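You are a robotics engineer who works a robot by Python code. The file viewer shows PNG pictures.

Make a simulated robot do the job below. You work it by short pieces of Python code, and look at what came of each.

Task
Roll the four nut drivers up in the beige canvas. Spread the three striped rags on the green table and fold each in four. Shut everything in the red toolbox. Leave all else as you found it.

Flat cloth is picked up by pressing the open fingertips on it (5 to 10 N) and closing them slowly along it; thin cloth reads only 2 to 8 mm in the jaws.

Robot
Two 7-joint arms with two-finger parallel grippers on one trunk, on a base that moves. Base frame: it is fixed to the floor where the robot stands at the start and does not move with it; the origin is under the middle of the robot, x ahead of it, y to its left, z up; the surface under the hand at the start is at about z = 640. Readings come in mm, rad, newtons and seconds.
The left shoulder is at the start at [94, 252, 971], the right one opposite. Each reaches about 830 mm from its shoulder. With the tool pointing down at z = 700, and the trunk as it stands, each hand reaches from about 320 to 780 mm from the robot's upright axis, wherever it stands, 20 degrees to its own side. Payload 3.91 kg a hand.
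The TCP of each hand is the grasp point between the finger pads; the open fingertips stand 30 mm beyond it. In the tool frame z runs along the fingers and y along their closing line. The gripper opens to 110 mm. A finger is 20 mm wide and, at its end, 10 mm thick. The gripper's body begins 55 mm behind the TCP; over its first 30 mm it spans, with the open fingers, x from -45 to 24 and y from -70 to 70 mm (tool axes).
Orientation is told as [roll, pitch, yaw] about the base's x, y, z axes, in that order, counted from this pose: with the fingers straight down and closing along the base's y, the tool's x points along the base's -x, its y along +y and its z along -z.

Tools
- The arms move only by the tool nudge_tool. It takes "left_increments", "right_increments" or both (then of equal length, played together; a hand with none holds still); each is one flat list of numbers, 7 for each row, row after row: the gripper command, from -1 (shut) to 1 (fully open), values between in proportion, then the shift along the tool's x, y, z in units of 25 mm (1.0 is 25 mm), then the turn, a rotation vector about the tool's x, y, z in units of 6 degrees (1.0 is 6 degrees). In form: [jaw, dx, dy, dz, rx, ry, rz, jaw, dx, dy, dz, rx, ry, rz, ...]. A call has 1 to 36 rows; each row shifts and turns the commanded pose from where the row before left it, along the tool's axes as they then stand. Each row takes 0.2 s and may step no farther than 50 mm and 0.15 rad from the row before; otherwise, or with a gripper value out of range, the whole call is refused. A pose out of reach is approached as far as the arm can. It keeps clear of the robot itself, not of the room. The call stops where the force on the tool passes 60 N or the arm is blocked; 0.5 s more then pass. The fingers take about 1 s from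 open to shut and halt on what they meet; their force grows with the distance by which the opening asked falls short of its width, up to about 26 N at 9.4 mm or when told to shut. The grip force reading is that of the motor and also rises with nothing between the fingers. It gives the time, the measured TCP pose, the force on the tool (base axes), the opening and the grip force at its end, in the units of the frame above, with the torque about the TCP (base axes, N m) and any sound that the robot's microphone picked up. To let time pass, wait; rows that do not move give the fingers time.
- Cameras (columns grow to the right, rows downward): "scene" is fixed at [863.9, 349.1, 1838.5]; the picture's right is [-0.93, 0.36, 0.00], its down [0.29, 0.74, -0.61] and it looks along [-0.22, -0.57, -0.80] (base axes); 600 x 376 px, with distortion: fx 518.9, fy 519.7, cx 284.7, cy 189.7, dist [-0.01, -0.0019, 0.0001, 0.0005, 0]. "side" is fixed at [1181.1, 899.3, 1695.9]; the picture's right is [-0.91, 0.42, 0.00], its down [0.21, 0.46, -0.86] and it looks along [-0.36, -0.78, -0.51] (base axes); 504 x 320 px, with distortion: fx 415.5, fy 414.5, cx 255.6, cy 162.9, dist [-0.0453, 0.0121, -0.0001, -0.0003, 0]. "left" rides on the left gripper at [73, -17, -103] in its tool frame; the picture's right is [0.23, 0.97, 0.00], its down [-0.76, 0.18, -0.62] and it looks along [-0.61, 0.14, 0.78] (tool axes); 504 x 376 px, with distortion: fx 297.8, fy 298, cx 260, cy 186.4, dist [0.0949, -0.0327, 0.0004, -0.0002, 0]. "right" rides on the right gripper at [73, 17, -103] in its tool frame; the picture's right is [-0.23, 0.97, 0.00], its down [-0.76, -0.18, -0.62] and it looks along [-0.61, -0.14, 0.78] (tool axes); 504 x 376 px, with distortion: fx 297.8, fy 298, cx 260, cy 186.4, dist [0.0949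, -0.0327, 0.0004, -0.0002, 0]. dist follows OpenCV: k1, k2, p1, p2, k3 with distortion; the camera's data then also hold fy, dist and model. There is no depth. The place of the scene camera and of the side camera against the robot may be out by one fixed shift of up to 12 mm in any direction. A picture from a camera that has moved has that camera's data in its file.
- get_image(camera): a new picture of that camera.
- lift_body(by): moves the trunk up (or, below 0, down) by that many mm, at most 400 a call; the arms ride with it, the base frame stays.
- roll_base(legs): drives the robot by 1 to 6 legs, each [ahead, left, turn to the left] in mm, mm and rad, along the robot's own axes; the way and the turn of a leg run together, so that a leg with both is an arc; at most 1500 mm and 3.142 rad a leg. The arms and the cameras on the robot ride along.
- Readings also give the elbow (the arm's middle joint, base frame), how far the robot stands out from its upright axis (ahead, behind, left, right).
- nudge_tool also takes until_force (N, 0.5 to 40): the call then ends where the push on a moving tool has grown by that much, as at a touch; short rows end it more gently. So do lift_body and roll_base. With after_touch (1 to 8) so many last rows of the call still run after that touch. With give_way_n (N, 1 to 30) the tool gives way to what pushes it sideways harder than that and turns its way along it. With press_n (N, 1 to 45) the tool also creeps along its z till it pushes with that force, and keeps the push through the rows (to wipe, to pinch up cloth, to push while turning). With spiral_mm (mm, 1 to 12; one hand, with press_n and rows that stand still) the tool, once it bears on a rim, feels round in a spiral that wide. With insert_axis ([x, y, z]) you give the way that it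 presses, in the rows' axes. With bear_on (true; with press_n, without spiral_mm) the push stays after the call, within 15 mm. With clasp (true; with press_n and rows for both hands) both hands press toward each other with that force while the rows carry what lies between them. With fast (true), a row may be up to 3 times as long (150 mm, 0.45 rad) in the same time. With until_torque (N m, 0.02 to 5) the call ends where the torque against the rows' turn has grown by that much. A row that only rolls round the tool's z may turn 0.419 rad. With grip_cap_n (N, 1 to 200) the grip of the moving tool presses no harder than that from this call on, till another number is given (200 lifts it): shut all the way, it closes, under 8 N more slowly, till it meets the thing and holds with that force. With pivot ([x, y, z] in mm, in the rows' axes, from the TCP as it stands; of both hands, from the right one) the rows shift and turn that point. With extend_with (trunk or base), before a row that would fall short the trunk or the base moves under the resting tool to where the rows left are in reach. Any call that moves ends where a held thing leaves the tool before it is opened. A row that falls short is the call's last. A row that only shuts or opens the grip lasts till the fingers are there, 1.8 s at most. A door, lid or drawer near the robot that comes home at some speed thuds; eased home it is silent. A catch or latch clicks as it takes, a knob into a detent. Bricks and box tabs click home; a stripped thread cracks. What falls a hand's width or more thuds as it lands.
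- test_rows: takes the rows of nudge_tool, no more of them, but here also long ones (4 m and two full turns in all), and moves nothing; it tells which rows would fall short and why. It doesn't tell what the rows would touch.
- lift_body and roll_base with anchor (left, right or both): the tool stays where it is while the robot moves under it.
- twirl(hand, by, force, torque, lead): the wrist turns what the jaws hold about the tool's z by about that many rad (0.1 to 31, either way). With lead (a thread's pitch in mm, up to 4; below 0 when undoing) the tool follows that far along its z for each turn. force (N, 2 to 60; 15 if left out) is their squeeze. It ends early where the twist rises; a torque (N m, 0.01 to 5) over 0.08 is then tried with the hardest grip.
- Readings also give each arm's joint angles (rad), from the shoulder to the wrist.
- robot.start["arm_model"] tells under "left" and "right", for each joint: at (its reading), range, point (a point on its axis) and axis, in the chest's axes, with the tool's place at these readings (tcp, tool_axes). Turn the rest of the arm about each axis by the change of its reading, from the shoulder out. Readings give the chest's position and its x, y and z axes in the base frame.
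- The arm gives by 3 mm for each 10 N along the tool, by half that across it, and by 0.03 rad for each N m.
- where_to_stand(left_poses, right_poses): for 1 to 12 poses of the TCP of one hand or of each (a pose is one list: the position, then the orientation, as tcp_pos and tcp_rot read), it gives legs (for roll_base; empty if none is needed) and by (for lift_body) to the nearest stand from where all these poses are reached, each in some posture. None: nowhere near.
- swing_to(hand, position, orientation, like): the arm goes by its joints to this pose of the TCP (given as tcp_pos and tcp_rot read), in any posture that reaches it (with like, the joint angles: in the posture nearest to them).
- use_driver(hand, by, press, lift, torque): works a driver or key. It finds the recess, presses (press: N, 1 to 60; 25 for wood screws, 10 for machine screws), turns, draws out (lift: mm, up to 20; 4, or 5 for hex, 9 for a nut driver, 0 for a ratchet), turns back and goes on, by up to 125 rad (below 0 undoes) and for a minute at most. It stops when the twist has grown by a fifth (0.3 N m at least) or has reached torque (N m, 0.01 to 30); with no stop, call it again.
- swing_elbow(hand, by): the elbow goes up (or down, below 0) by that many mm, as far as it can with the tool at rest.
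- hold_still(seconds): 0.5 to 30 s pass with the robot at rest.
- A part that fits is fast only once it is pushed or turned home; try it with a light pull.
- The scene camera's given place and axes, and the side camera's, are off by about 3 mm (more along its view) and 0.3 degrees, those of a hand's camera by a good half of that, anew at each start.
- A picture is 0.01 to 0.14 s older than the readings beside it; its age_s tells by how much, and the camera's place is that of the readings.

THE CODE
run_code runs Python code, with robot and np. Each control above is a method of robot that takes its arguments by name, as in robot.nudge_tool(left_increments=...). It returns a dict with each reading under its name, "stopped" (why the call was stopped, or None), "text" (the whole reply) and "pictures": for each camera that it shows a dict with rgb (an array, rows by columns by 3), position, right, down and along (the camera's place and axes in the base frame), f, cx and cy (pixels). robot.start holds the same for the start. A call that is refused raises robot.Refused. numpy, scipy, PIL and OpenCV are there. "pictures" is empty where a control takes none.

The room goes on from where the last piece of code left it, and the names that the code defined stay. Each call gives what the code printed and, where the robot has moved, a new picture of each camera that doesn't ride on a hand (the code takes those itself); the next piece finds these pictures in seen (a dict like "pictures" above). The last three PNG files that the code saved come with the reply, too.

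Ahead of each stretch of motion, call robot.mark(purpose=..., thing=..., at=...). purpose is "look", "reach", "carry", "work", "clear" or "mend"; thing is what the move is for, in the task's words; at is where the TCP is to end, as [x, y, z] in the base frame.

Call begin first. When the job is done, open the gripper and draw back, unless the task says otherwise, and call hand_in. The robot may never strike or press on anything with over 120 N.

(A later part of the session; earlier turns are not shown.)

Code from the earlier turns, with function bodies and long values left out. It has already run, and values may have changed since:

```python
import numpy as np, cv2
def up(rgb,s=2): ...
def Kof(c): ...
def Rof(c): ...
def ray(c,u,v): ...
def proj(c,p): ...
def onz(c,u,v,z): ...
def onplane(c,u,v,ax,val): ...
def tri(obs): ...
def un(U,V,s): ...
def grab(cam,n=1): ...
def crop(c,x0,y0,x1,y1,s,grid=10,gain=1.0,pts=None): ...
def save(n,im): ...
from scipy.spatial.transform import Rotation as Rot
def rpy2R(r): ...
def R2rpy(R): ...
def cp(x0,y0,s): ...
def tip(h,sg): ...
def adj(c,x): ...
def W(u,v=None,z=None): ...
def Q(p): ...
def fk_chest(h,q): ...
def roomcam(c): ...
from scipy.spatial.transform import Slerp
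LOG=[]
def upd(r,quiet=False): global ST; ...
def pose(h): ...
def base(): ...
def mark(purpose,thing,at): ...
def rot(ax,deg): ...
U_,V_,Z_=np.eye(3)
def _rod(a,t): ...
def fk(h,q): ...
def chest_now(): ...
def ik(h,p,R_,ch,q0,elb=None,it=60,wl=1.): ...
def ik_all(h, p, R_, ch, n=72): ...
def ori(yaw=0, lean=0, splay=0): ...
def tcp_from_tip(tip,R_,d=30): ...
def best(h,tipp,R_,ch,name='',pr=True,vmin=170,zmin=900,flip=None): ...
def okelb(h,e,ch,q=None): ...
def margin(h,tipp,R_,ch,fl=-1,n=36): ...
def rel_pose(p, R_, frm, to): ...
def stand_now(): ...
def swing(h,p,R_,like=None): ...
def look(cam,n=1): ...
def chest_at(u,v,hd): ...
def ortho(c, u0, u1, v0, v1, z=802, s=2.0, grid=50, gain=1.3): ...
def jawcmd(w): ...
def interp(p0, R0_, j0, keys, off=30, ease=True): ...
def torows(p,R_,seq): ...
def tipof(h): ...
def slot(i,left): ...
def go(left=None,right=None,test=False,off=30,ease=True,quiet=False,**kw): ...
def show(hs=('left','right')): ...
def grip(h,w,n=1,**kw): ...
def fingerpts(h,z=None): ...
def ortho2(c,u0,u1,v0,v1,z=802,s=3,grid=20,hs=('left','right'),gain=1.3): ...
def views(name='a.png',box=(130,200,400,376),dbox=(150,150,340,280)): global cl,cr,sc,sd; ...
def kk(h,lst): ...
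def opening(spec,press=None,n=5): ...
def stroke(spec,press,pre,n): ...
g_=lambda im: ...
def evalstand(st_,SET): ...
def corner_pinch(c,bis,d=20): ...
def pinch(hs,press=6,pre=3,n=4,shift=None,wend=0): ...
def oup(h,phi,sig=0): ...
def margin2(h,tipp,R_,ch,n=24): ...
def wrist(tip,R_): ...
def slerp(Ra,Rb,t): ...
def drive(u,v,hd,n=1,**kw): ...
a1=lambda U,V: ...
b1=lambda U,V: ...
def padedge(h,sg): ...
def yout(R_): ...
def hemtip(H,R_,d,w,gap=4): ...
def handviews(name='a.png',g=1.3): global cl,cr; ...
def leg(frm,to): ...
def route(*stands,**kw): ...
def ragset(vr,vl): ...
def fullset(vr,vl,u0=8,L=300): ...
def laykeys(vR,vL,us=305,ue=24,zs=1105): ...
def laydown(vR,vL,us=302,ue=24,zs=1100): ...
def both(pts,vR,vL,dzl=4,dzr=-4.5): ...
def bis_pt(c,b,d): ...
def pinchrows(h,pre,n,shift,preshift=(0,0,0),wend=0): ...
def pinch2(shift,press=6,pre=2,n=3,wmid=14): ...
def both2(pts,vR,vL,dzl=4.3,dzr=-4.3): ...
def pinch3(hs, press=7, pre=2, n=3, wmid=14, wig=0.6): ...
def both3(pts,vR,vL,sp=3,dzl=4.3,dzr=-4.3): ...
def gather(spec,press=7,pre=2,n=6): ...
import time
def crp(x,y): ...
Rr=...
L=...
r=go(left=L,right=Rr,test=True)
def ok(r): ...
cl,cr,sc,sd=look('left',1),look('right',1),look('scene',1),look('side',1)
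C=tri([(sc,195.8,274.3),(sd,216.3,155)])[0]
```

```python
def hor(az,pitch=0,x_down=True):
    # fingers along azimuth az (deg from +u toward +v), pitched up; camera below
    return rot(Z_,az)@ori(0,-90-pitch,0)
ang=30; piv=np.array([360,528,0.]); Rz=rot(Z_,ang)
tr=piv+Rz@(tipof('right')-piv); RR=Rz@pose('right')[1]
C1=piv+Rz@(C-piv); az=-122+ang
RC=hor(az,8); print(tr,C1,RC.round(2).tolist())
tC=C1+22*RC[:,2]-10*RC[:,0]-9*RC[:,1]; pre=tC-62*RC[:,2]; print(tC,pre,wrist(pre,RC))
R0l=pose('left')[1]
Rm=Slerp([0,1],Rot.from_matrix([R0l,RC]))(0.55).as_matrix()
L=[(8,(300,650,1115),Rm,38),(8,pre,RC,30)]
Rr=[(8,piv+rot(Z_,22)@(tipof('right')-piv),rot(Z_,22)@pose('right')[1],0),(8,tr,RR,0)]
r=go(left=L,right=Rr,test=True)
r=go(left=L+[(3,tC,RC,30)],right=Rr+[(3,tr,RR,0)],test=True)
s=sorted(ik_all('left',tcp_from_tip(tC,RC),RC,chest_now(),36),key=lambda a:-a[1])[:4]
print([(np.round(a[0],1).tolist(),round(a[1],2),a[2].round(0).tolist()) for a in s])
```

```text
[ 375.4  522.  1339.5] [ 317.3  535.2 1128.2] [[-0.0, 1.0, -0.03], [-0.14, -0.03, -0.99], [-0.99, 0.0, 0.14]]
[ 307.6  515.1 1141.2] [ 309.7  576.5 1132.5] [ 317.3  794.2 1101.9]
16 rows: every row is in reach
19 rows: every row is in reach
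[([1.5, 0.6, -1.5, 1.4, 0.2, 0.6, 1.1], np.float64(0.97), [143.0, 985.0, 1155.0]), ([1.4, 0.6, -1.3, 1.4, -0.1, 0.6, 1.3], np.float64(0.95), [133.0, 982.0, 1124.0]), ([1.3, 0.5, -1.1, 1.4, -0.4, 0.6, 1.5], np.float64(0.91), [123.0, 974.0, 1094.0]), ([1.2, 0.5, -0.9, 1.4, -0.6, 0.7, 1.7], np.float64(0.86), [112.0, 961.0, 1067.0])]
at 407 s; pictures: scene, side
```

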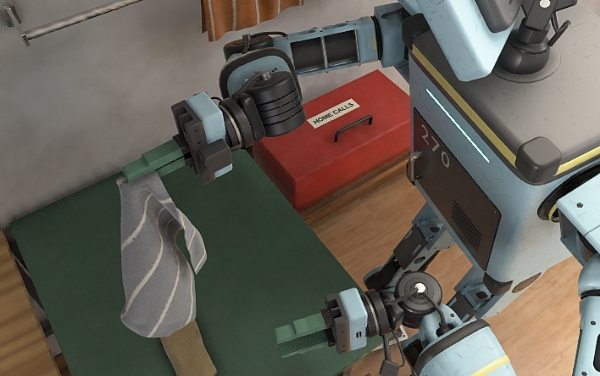

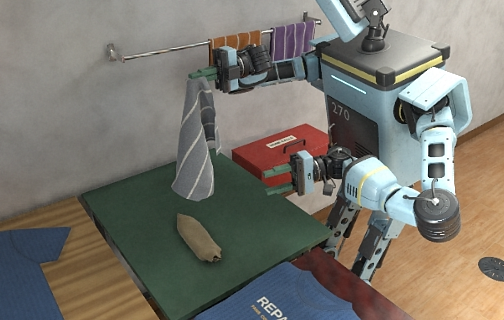

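```python
RC=hor(-123,8)
tC=C+22*RC[:,2]-10*RC[:,0]-9*RC[:,1]; pre=tC-60*RC[:,2]; print(tC,pre,wrist(pre,RC))
Rm=Slerp([0,1],Rot.from_matrix([R0l,RC]))(0.6).as_matrix()
L=[(9,(335,660,1118),Rm,38),(7,pre,RC,30)]
r=go(left=L+[(3,tC,RC,30)],test=True)
s=sorted(ik_all('left',tcp_from_tip(tC,RC),RC,chest_now(),36),key=lambda a:-a[1])[:2]
print([(np.round(a[0],1).tolist(),round(a[1],2),a[2].round(0).tolist()) for a in s])
if ok(r):
    mark('reach','grey striped rag',pre-30*RC[:,2])
    go(left=L)
    cl,sc,sd=look('left',1),look('scene',1),look('side',1)
    save('a.png',np.hstack([crop(cl,150,20,380,250,3.5,gain=1.2,pts=np.vstack([fingerpts('left'),C])),crop(sc,140,210,240,325,7,gain=1.3,pts=np.vstack([fingerpts('left'),C]))]))
```

```text
[ 307.9  543.4 1141.2] [ 340.3  593.2 1132.8] [ 459.   775.9 1102.2]
20 rows: left hand would fall short: row 17 (row 17: the arm is stretched; short by 5.0 mm and 0.052 rad; another posture of the arm reaches the last pose; with extend_with the robot looks for a place from which the rows are in reach)
[([1.6, 0.2, -1.5, 0.6, 0.0, 1.6, 1.4], np.float64(0.43), [159.0, 870.0, 1166.0]), ([1.5, 0.2, -1.3, 0.6, -0.2, 1.6, 1.5], np.float64(0.42), [156.0, 869.0, 1155.0])]
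at 407 s; pictures: scene, side
```

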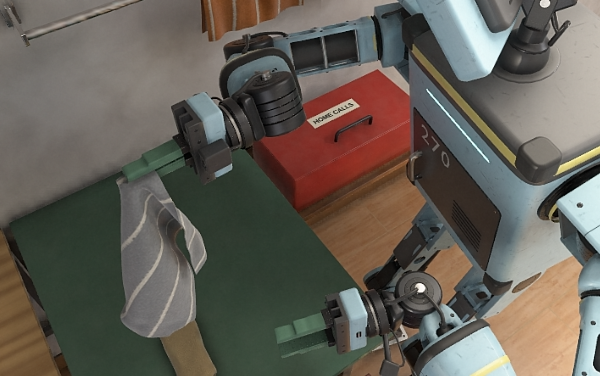

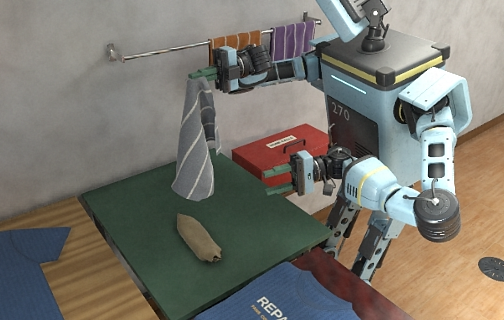

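```python
RC=hor(-116,8)
tC=C+21*RC[:,2]-10*RC[:,0]-9*RC[:,1]; pre=tC-52*RC[:,2]; print(tC,pre,wrist(pre,RC))
Rm=Slerp([0,1],Rot.from_matrix([R0l,RC]))(0.6).as_matrix()
L=[(9,(322,650,1118),Rm,38),(7,pre,RC,30)]
r=go(left=L+[(3,tC,RC,30)],test=True)
if ok(r):
    mark('reach','grey striped rag',pre-30*RC[:,2])
    go(left=L)
    cl,sc,sd=look('left',1),look('scene',1),look('side',1)
    save('a.png',np.hstack([crop(cl,150,20,380,250,3.5,gain=1.2,pts=np.vstack([fingerpts('left'),C])),crop(sc,140,210,240,325,7,gain=1.3,pts=np.vstack([fingerpts('left'),C]))]))
```

```text
[ 310.   542.1 1141. ] [ 332.6  588.3 1133.8] [ 428.1  784.2 1103.2]
19 rows: every row is in reach
t 411.5 stopped: None | base [-235.1  645.4] -11.4
  left tip [ 332.7  588.3 1133.9] z [-0.44, -0.89, 0.14] F [-1.  -0.4 -1.7] w 30.6 g 0.0 elb [ 144.  900. 1116.] q [1.4, 0.3, -0.9, 0.7, 2.6, -1.6, -1.6]
  >> stops so far: 1, the hardest at 111 N
    left None tip [ 332.7  588.3 1133.9] miss [ 0.2 -0.1 -0. ] 0.4
at 412 s; pictures: scene, side, a.png
```

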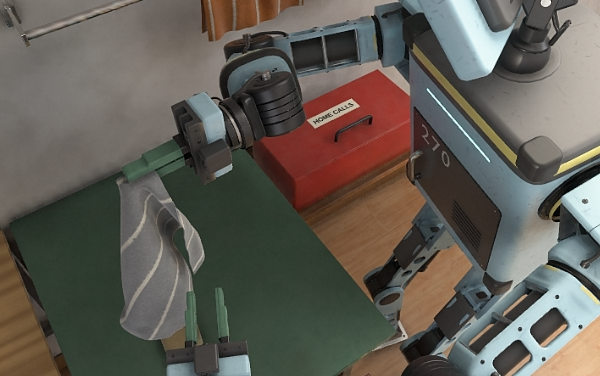

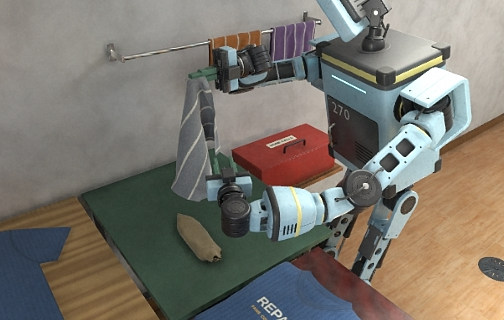

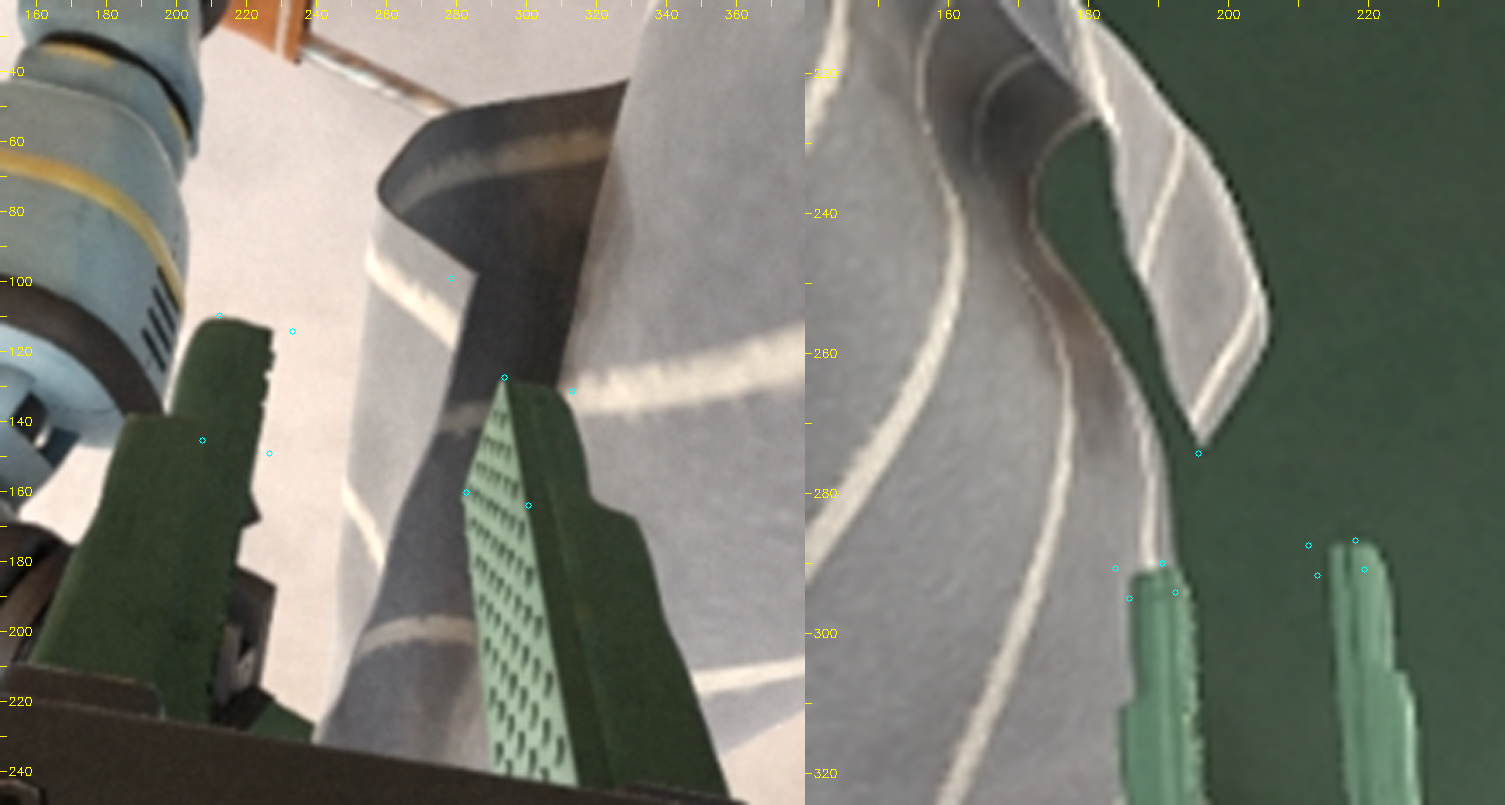

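```python
p,R_=pose('left'); t0=tipof('left')
t1=t0+R_@np.array([-1,5,18.]); t2=t0+R_@np.array([-2,4,53.])
mark('reach','grey striped rag',t2-30*R_[:,2])
go(left=[(2,t1,None,29),(3,t2,None,25)])
cl,sc=look('left',1),look('scene',1)
save('a.png',np.hstack([crop(cl,150,20,380,250,3.5,gain=1.2),crop(sc,140,210,240,325,7,gain=1.3)]))
```

```text
t 413.7 stopped: None | base [-235.1  645.4] -11.4
  left tip [ 313.7  540.1 1143.4] z [-0.43, -0.89, 0.14] F [-0.9 -0.6 -1.7] w 24.5 g 0.1 elb [ 137.  879. 1098.] q [1.3, 0.2, -0.7, 0.8, 2.4, -1.5, -1.5]
  >> stops so far: 1, the hardest at 111 N
    left None tip [ 313.7  540.1 1143.4] miss [ 0.3  0.4 -0.1] 0.2
at 414 s; pictures: scene, side, a.png
```

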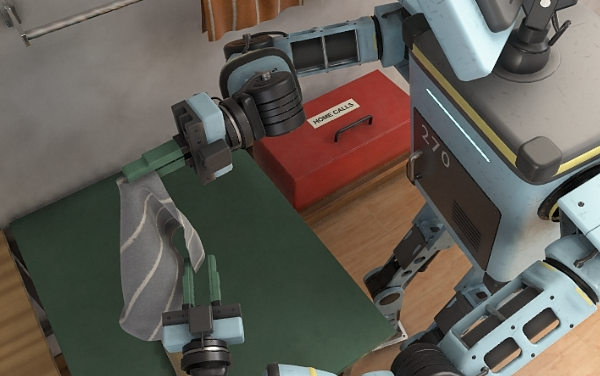

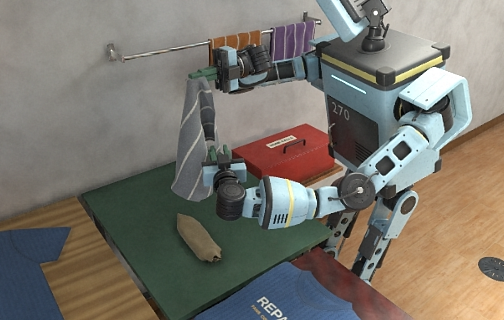

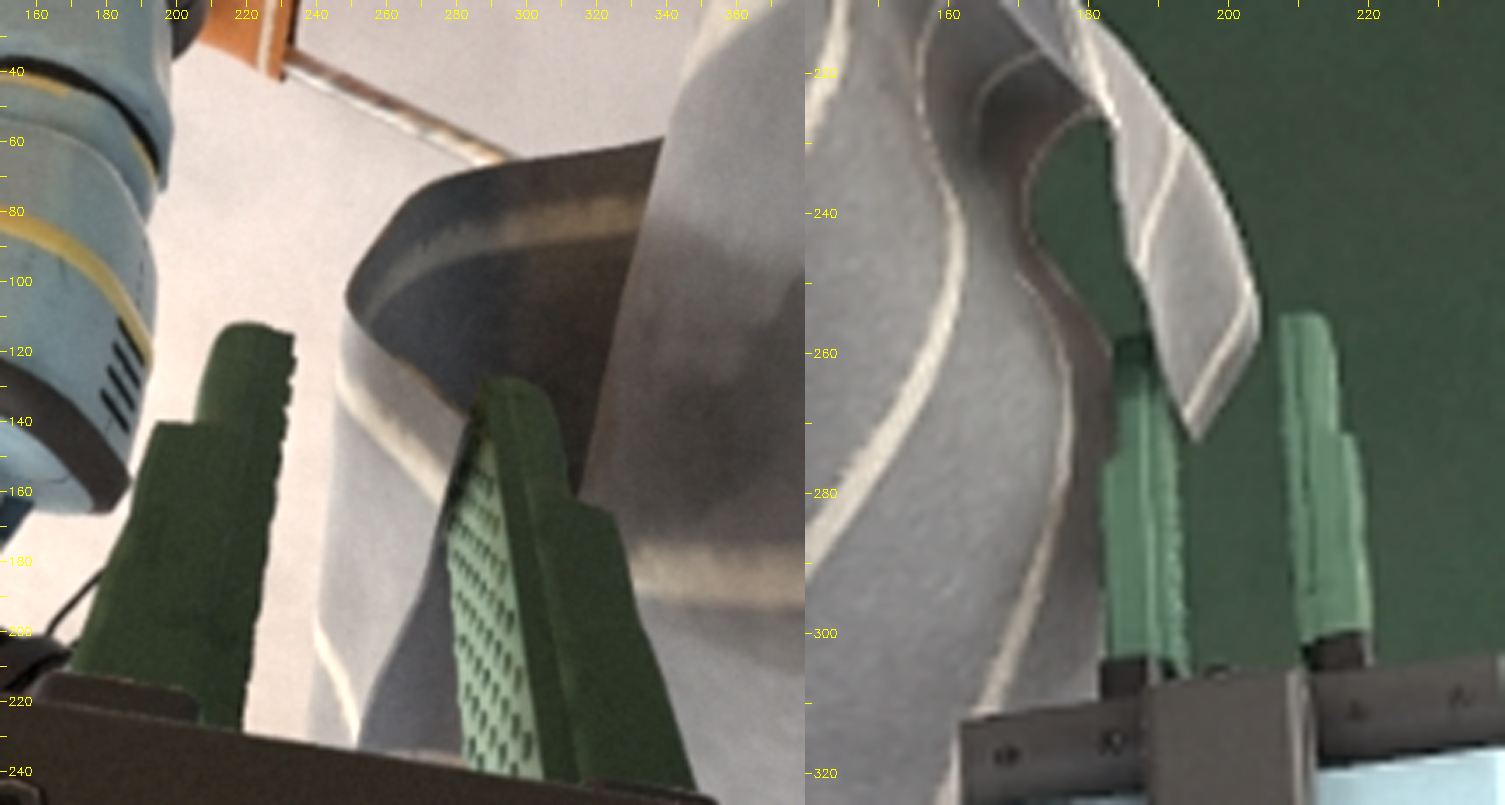

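```python
cl,sc,sd=look('left',3),look('scene',3),look('side',3)
save('a.png',np.hstack([crop(cl,235,100,325,200,9,gain=1.8),crop(sc,175,240,225,290,14,gain=1.3).repeat(1,0)[:700].copy() if False else np.pad(crop(sc,175,240,225,290,14,gain=1.3),((0,200),(0,0),(0,0)))]))
save('b.png',crop(sd,195,120,245,180,14,gain=1.5,pts=fingerpts('left')))
p,R_=pose('left')
P,res=tri([(sc,195.3-1.5,272.7),(cl,285-4,138)]); print(P,res,R_.T@(P-p))
print(R_.T@(C-p))
```

```text
[ 327.7  551.6 1128.4] [0.2, 0.2] [12.5  7.5 11.5]
[12.3  4.8  8.5]
at 414 s; pictures: a.png, b.png
```

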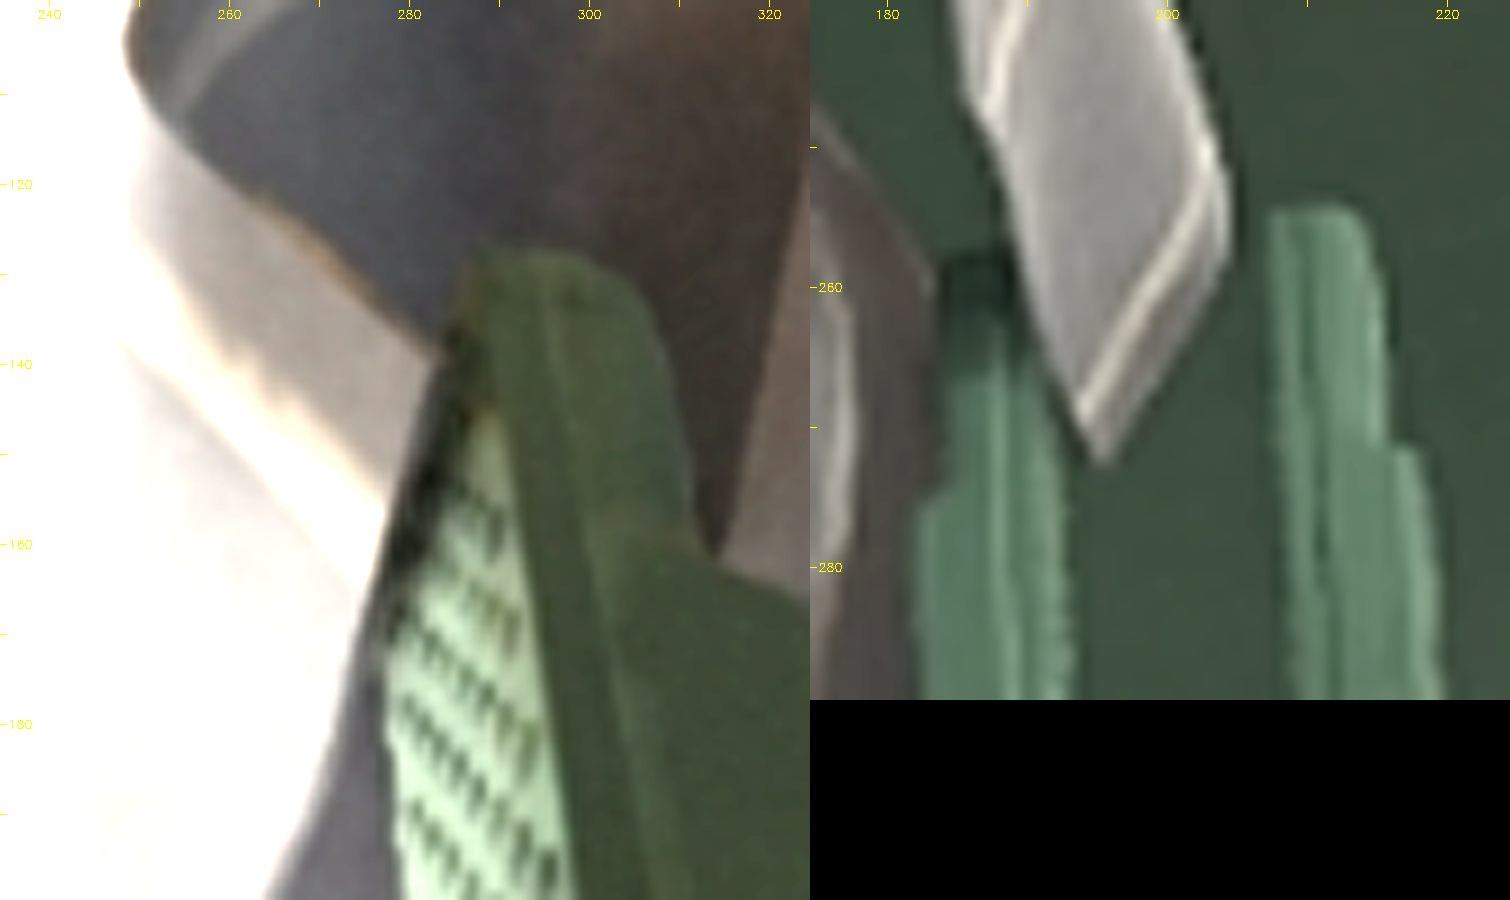

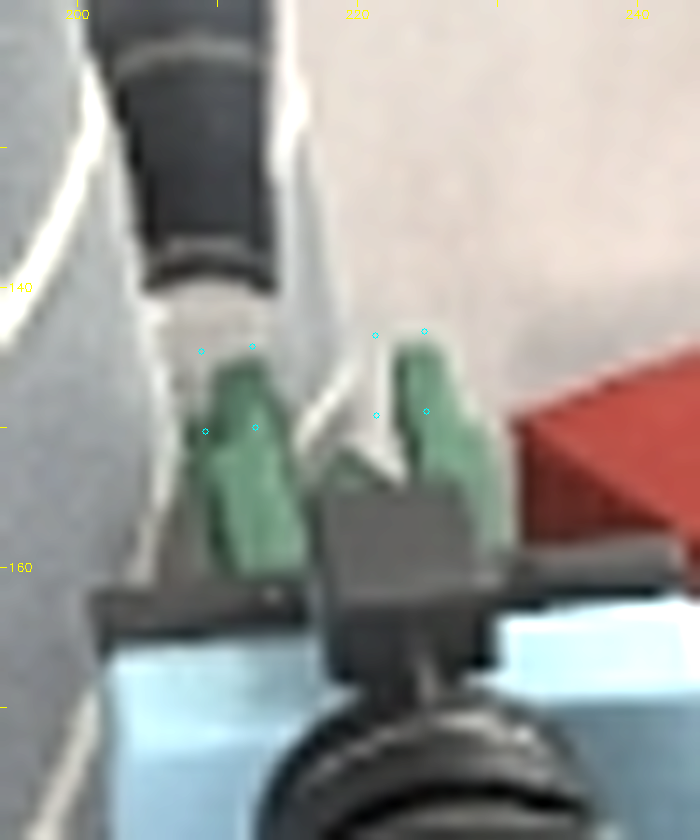

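```python
p,R_=pose('left'); t0=tipof('left')
t2=t0+R_@np.array([2,0,6.])
mark('reach','grey striped rag',t2-30*R_[:,2])
go(left=[(2,t2,None,13)],quiet=True); grip('left',0,1)
cl=look('left',2); save('a.png',crop(cl,150,20,380,250,3,gain=1.3))
Rf=ori(-90,-88,3); Rs=Slerp([0,1],Rot.from_matrix([pose('left')[1],Rf]))
L=[(7,(335,600,1180),Rs(.36).as_matrix(),0),(7,(368,662,1228),Rs(.74).as_matrix(),0),(6,(390,694,1244),Rf,0)]
Rr=[(7,(375,495,1320),ori(90,-88,-1),0),(7,(384,475,1268),ori(90,-88,-2),0),(6,(390,470,1236),ori(90,-88,-3),0)]
print([Rs(t).as_matrix()[:,[0,2]].T.round(2).tolist() for t in(0,.36,.74,1)])
r=go(left=L,right=Rr,test=True)
```

```text
t 415.5 stopped: None | base [-235.1  645.4] -11.4
  left tip [ 311.3  534.4 1142.2] z [-0.43, -0.89, 0.14] F [-0.7 -0.5 -1.7] w 1.9 g 25.8 elb [ 135.  878. 1097.] q [1.3, 0.2, -0.7, 0.8, 2.4, -1.4, -1.5]
  >> stops so far: 1, the hardest at 111 N
[[[-0.06, -0.13, -0.99], [-0.43, -0.89, 0.14]], [[0.4, 0.35, -0.85], [0.17, -0.94, -0.31]], [[0.37, 0.86, -0.35], [0.81, -0.49, -0.32]], [[0.05, 1.0, -0.0], [1.0, -0.05, -0.03]]]
20 rows: every row is in reach
at 416 s; pictures: scene, side, a.png
```

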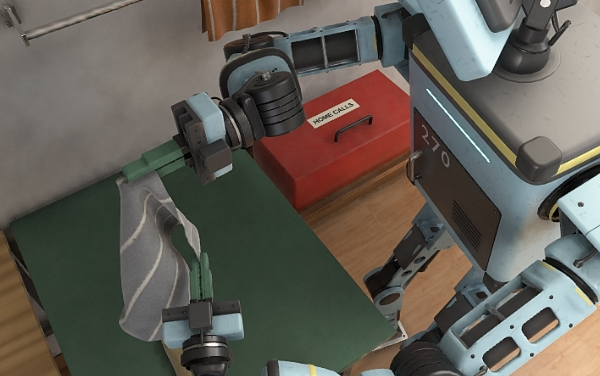

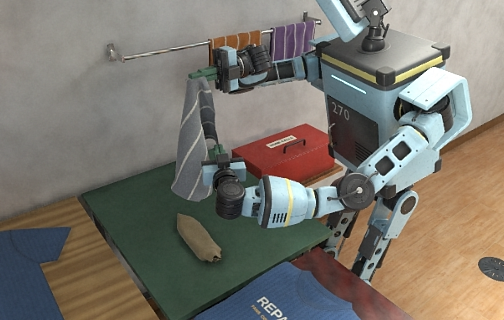

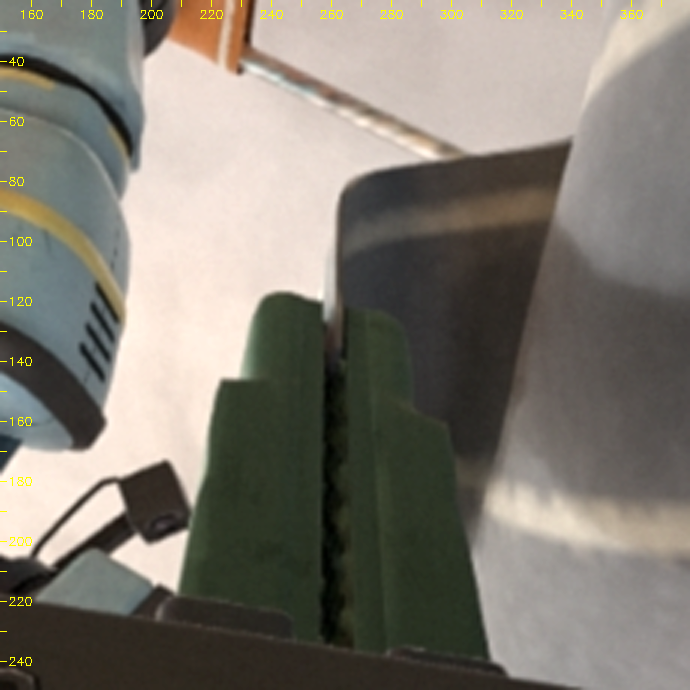

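```python
mark('work','grey striped rag',(360,582,1240))
go(left=L,right=Rr)
time.sleep(.8)
views('a.png',box=(90,170,330,376),dbox=(150,80,300,230))
```

```text
t 420.3 stopped: None | base [-235.1  645.4] -11.4
  left tip [ 389.1  694.6 1244.6] z [1.0, -0.05, -0.03] F [-2.6 -3.   0.8] w 1.9 g 26.6 elb [ 142. 1006. 1190.] q [1.6, 0.6, -1.3, 2.1, -0.0, -1.5, -0.2]
  right tip [ 389.7  469.3 1236.7] z [1.0, 0.05, -0.03] F [ 1.5 -1.7 -1.6] w 1.9 g 25.7 elb [   3.  221. 1139.] q [1.4, 0.4, -1.1, 1.8, 0.0, -1.1, -0.5]
  >> stops so far: 1, the hardest at 111 N
    left None tip [ 389.1  694.6 1244.6] miss [-0.9  0.5  0.6] 0.1
    right None tip [ 389.7  469.3 1236.7] miss [-0.3 -0.6  0.7] 0.4
at 422 s; pictures: scene, side, a.png
```

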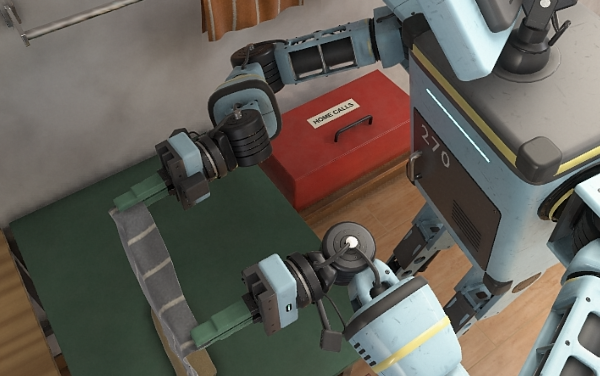

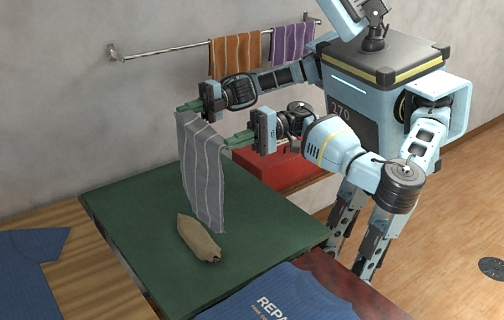

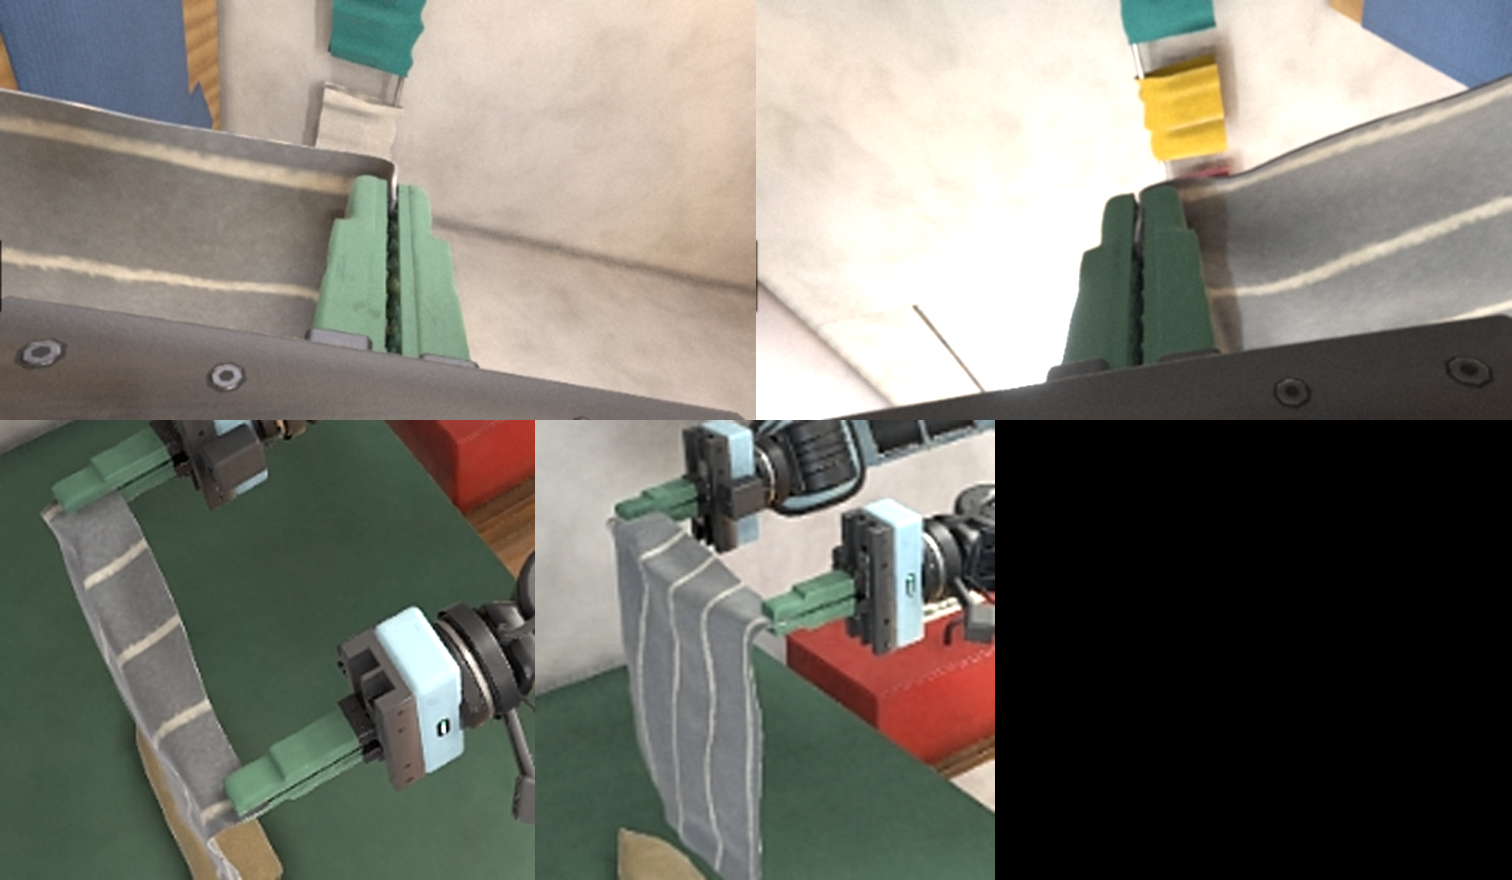

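```python
sc,sd=look('scene',3),look('side',3)
save('a.png',np.hstack([crop(sd,165,100,245,245,6,gain=1.4),np.pad(crop(sc,100,195,240,376,4,gain=1.4),((0,870-724),(0,0),(0,0)))]))
cl,cr=look('left',2),look('right',2)
save('b.png',np.hstack([crop(cl,0,0,504,376,1.5,gain=1.3,grid=20),crop(cr,0,0,504,376,1.5,gain=1.3,grid=20)]))
for l in LOG[-400:]:
    pass
print(len(LOG))
```

```text
148
at 422 s; pictures: a.png, b.png
```

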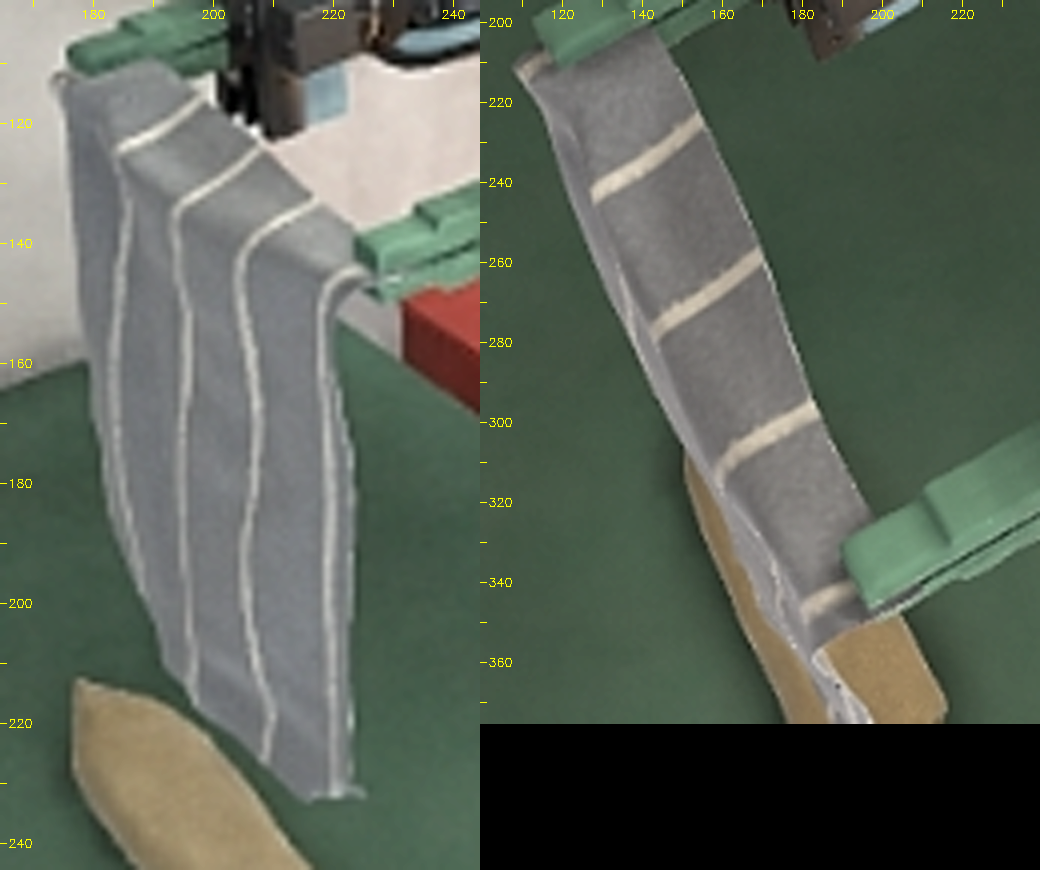

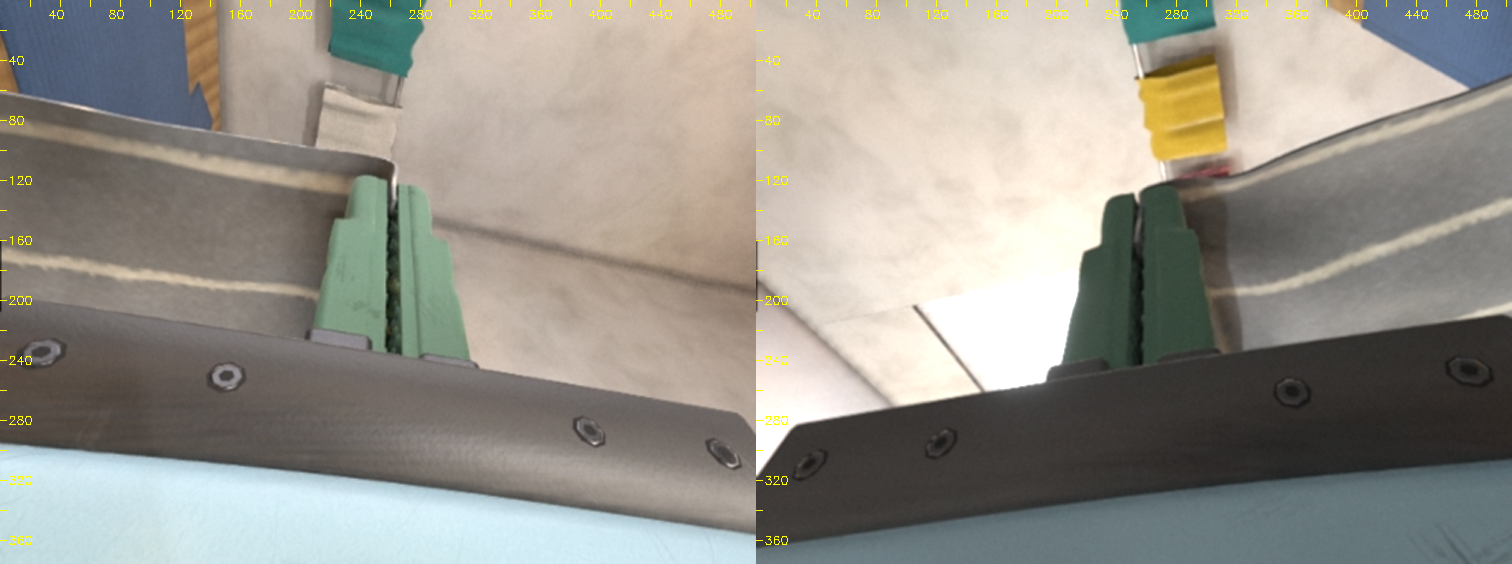

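```python
vR,vL=466,694
pts=[(3,404,1160,-88),(2,422,1112,-84),(3,360,1030,-70),(4,232,940,-50),(5,70,912,-30)]
L,Rr=both3(pts,vR,vL,sp=2)
r=go(left=L,right=Rr,test=True)
pts2=pts+[(5,196,888,-10),(4,275,813,8)]
L2,Rr2=both3(pts2,vR,vL,sp=2)
r=go(left=L2,right=Rr2,test=True)
save('a.png',ortho2(look('scene',2),0,460,330,740,802,2))
```

```text
17 rows: every row is in reach
26 rows: every row is in reach
at 422 s; pictures: scene, side, a.png
```

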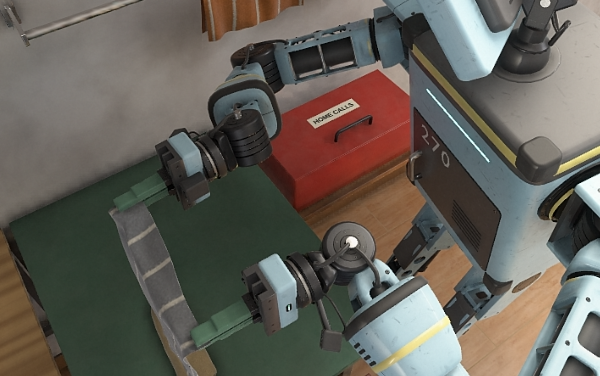

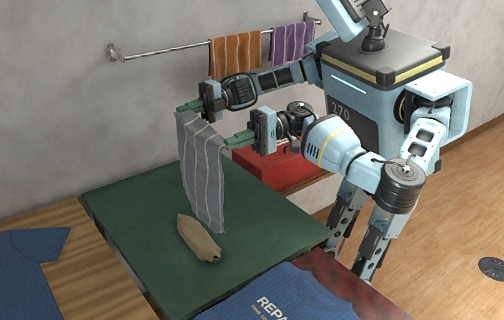

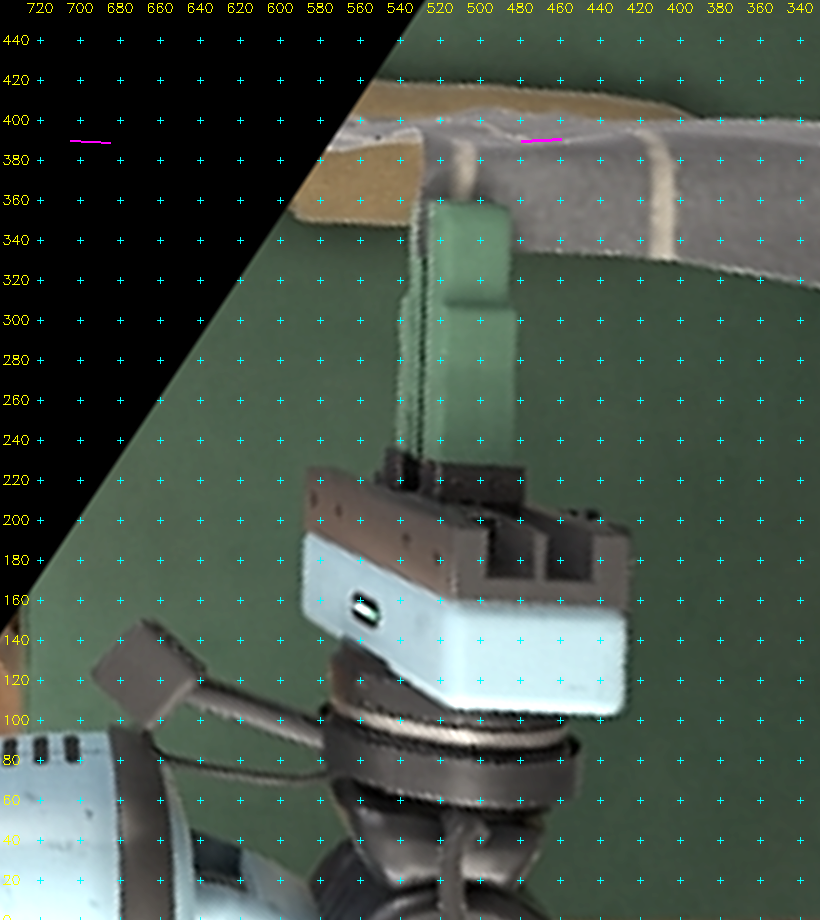

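```python
vR,vL=453,681
pts=[(4,404,1160,-88),(2,422,1112,-84),(3,360,1030,-70),(4,232,940,-50),(5,64,912,-30)]
L,Rr=both3(pts,vR,vL,sp=2)
L2,Rr2=both3(pts+[(5,196,888,-10),(4,280,813,10)],vR,vL,sp=2)
r=go(left=L2,right=Rr2,test=True)
if ok(r):
    mark('work','grey striped rag',(50,567,938))
    go(left=L,right=Rr)
    sc,sd,cl,cr=look('scene',3),look('side',3),look('left',2),look('right',2)
    save('a.png',np.hstack([ortho2(sc,20,380,400,730,802,2.4),ortho2(sd,20,380,400,730,802,2.4)]))
    save('b.png',np.hstack([crop(cl,0,0,504,300,1.5,gain=1.3,grid=20),crop(cr,0,0,504,300,1.5,gain=1.3,grid=20)]))
```

```text
27 rows: every row is in reach
t 426.4 stopped: None | base [-235.1  645.4] -11.4
  left tip [ 64.7 680.8 915.7] z [0.5, -0.03, -0.86] F [-3.8 -4.6  0.4] w 1.9 g 25.7 elb [ 110.  951. 1061.] q [1.2, 0.4, -1.7, 2.5, 0.5, -2.0, 0.4]
  right tip [ 63.3 453.9 907.5] z [0.5, 0.03, -0.86] F [ 2.1 -2.9 -2.3] w 1.9 g 26.5 elb [-131.  154. 1048.] q [1.0, 0.8, -1.3, 2.5, 0.4, -1.6, -0.3]
  >> stops so far: 1, the hardest at 111 N
    left None tip [ 64.7 680.8 915.7] miss [ 0.7 -0.2 -0.7] 0.2
    right None tip [ 63.3 453.9 907.5] miss [-0.7  0.9 -0.3] 0.1
at 426 s; pictures: scene, side, a.png, b.png
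```

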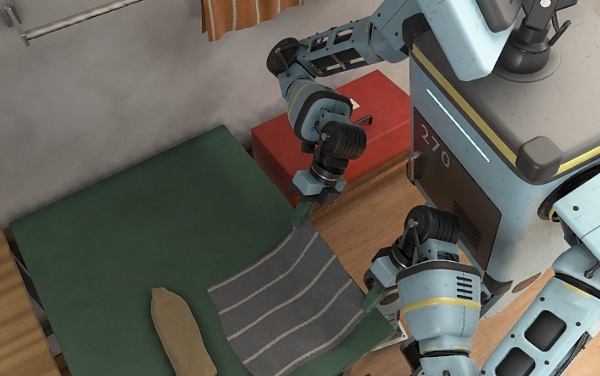

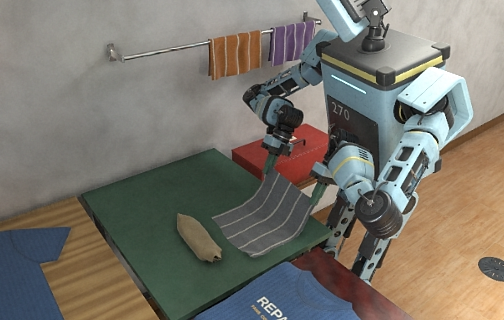

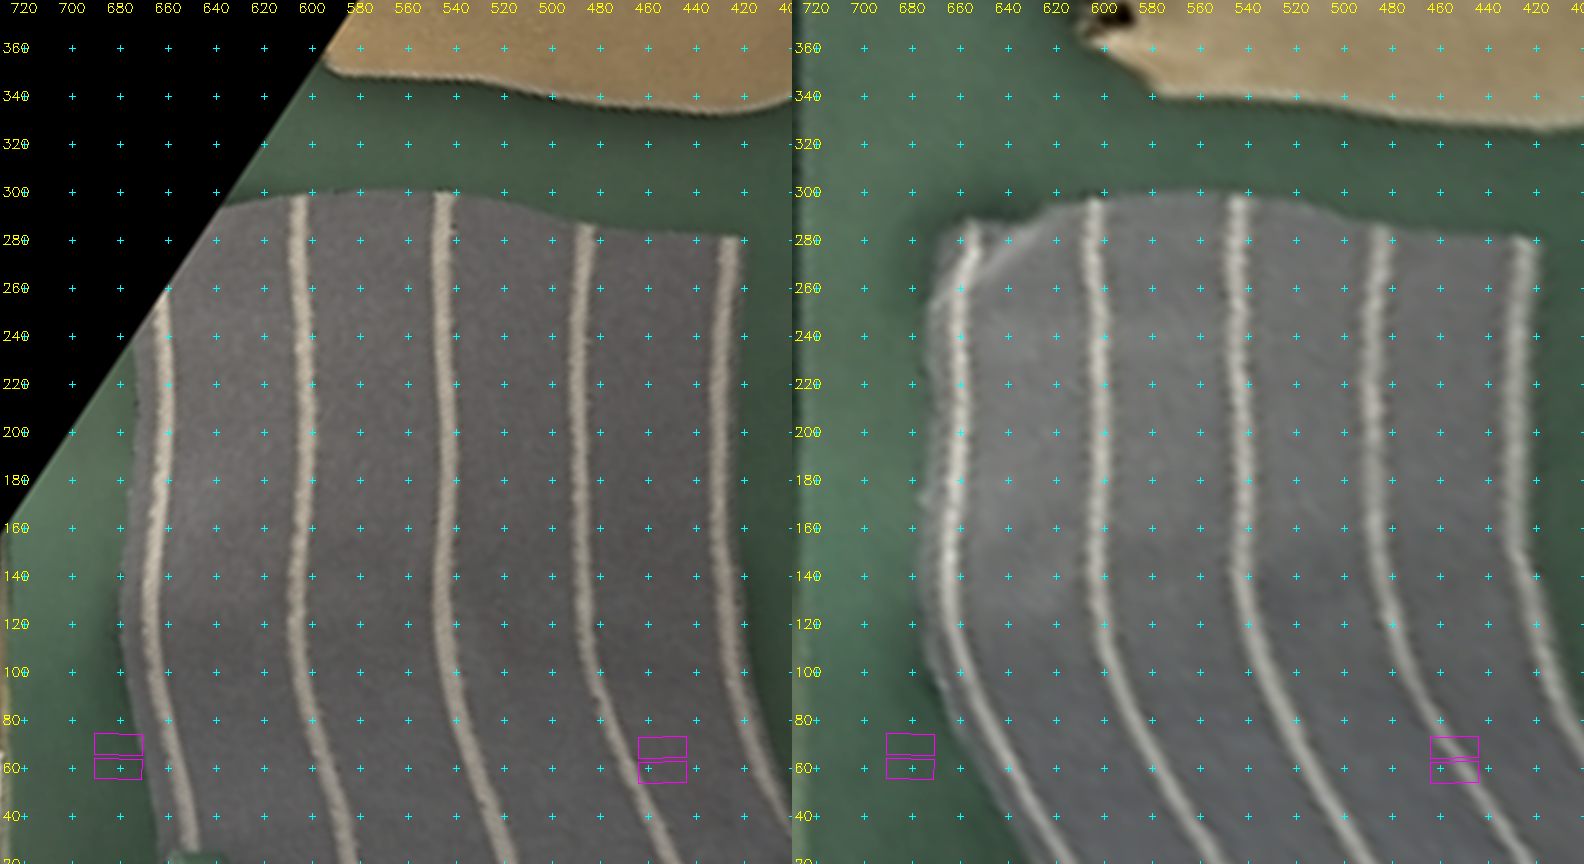

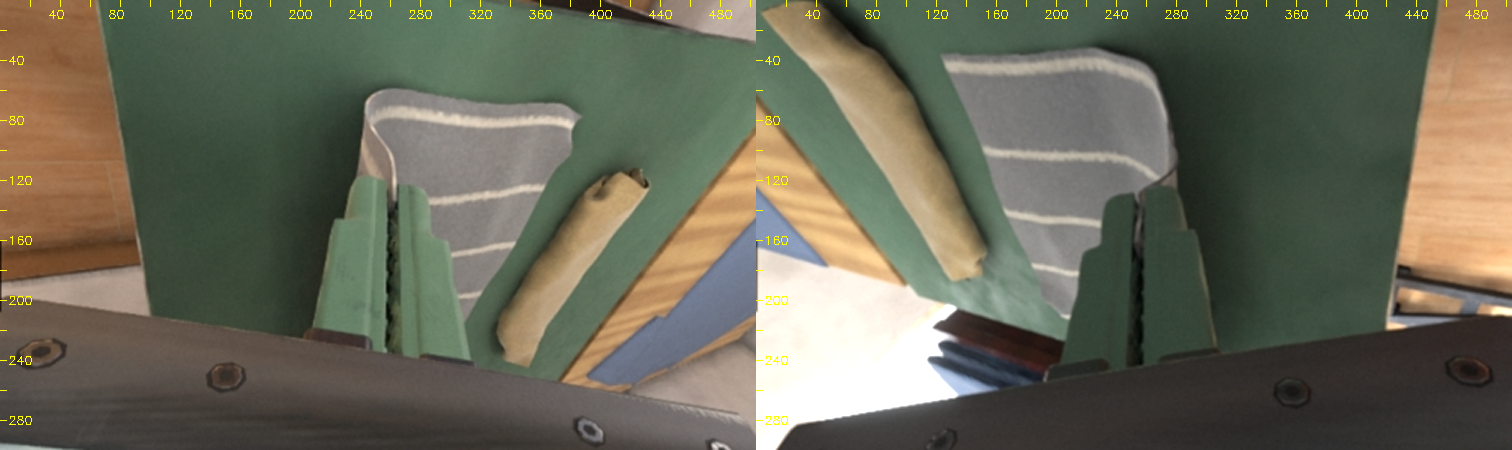

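```python
L=[(5,(200,668,890),ori(-90,-10,2),None),(4,(268,664,817),ori(-90,12,2),None)]
Rr=[(5,(192,440,882),ori(90,-10,-2),None),(4,(257,436,809),ori(90,10,-2),None)]
r=go(left=L,right=Rr,test=True)
if ok(r):
    mark('work','grey striped rag',(268,550,842))
    go(left=L,right=Rr)
    sc,sd,cl,cr=look('scene',3),look('side',3),look('left',2),look('right',2)
    save('a.png',np.hstack([ortho2(sc,90,360,390,720,802,2.4),ortho2(sd,90,360,390,720,802,2.4)]))
    save('b.png',np.hstack([crop(cl,100,20,420,260,2.4,gain=1.3,grid=20),crop(cr,100,20,420,260,2.4,gain=1.3,grid=20)]))
```

```text
9 rows: every row is in reach
t 428.8 stopped: None | base [-235.2  645.4] -11.4
  left tip [268.2 663.6 816.2] z [-0.21, -0.04, -0.98] F [-3.9 -5.   1.4] w 1.9 g 26.4 elb [ 131.  914. 1089.] q [1.3, 0.3, -1.4, 1.2, 1.3, -1.5, -0.6]
  right tip [257.5 437.3 809.2] z [-0.18, 0.04, -0.98] F [ 2.1 -3.9 -2.5] w 1.9 g 25.9 elb [  18.  309. 1080.] q [1.3, 0.2, -1.2, 0.9, 1.1, -1.6, -1.1]
  >> stops so far: 1, the hardest at 111 N
    left None tip [268.2 663.6 816.2] miss [ 0.2 -0.2 -0.8] 0.3
    right None tip [257.5 437.3 809.2] miss [0.5 1.2 0.2] 0.3
at 429 s; pictures: scene, side, a.png, b.png
```

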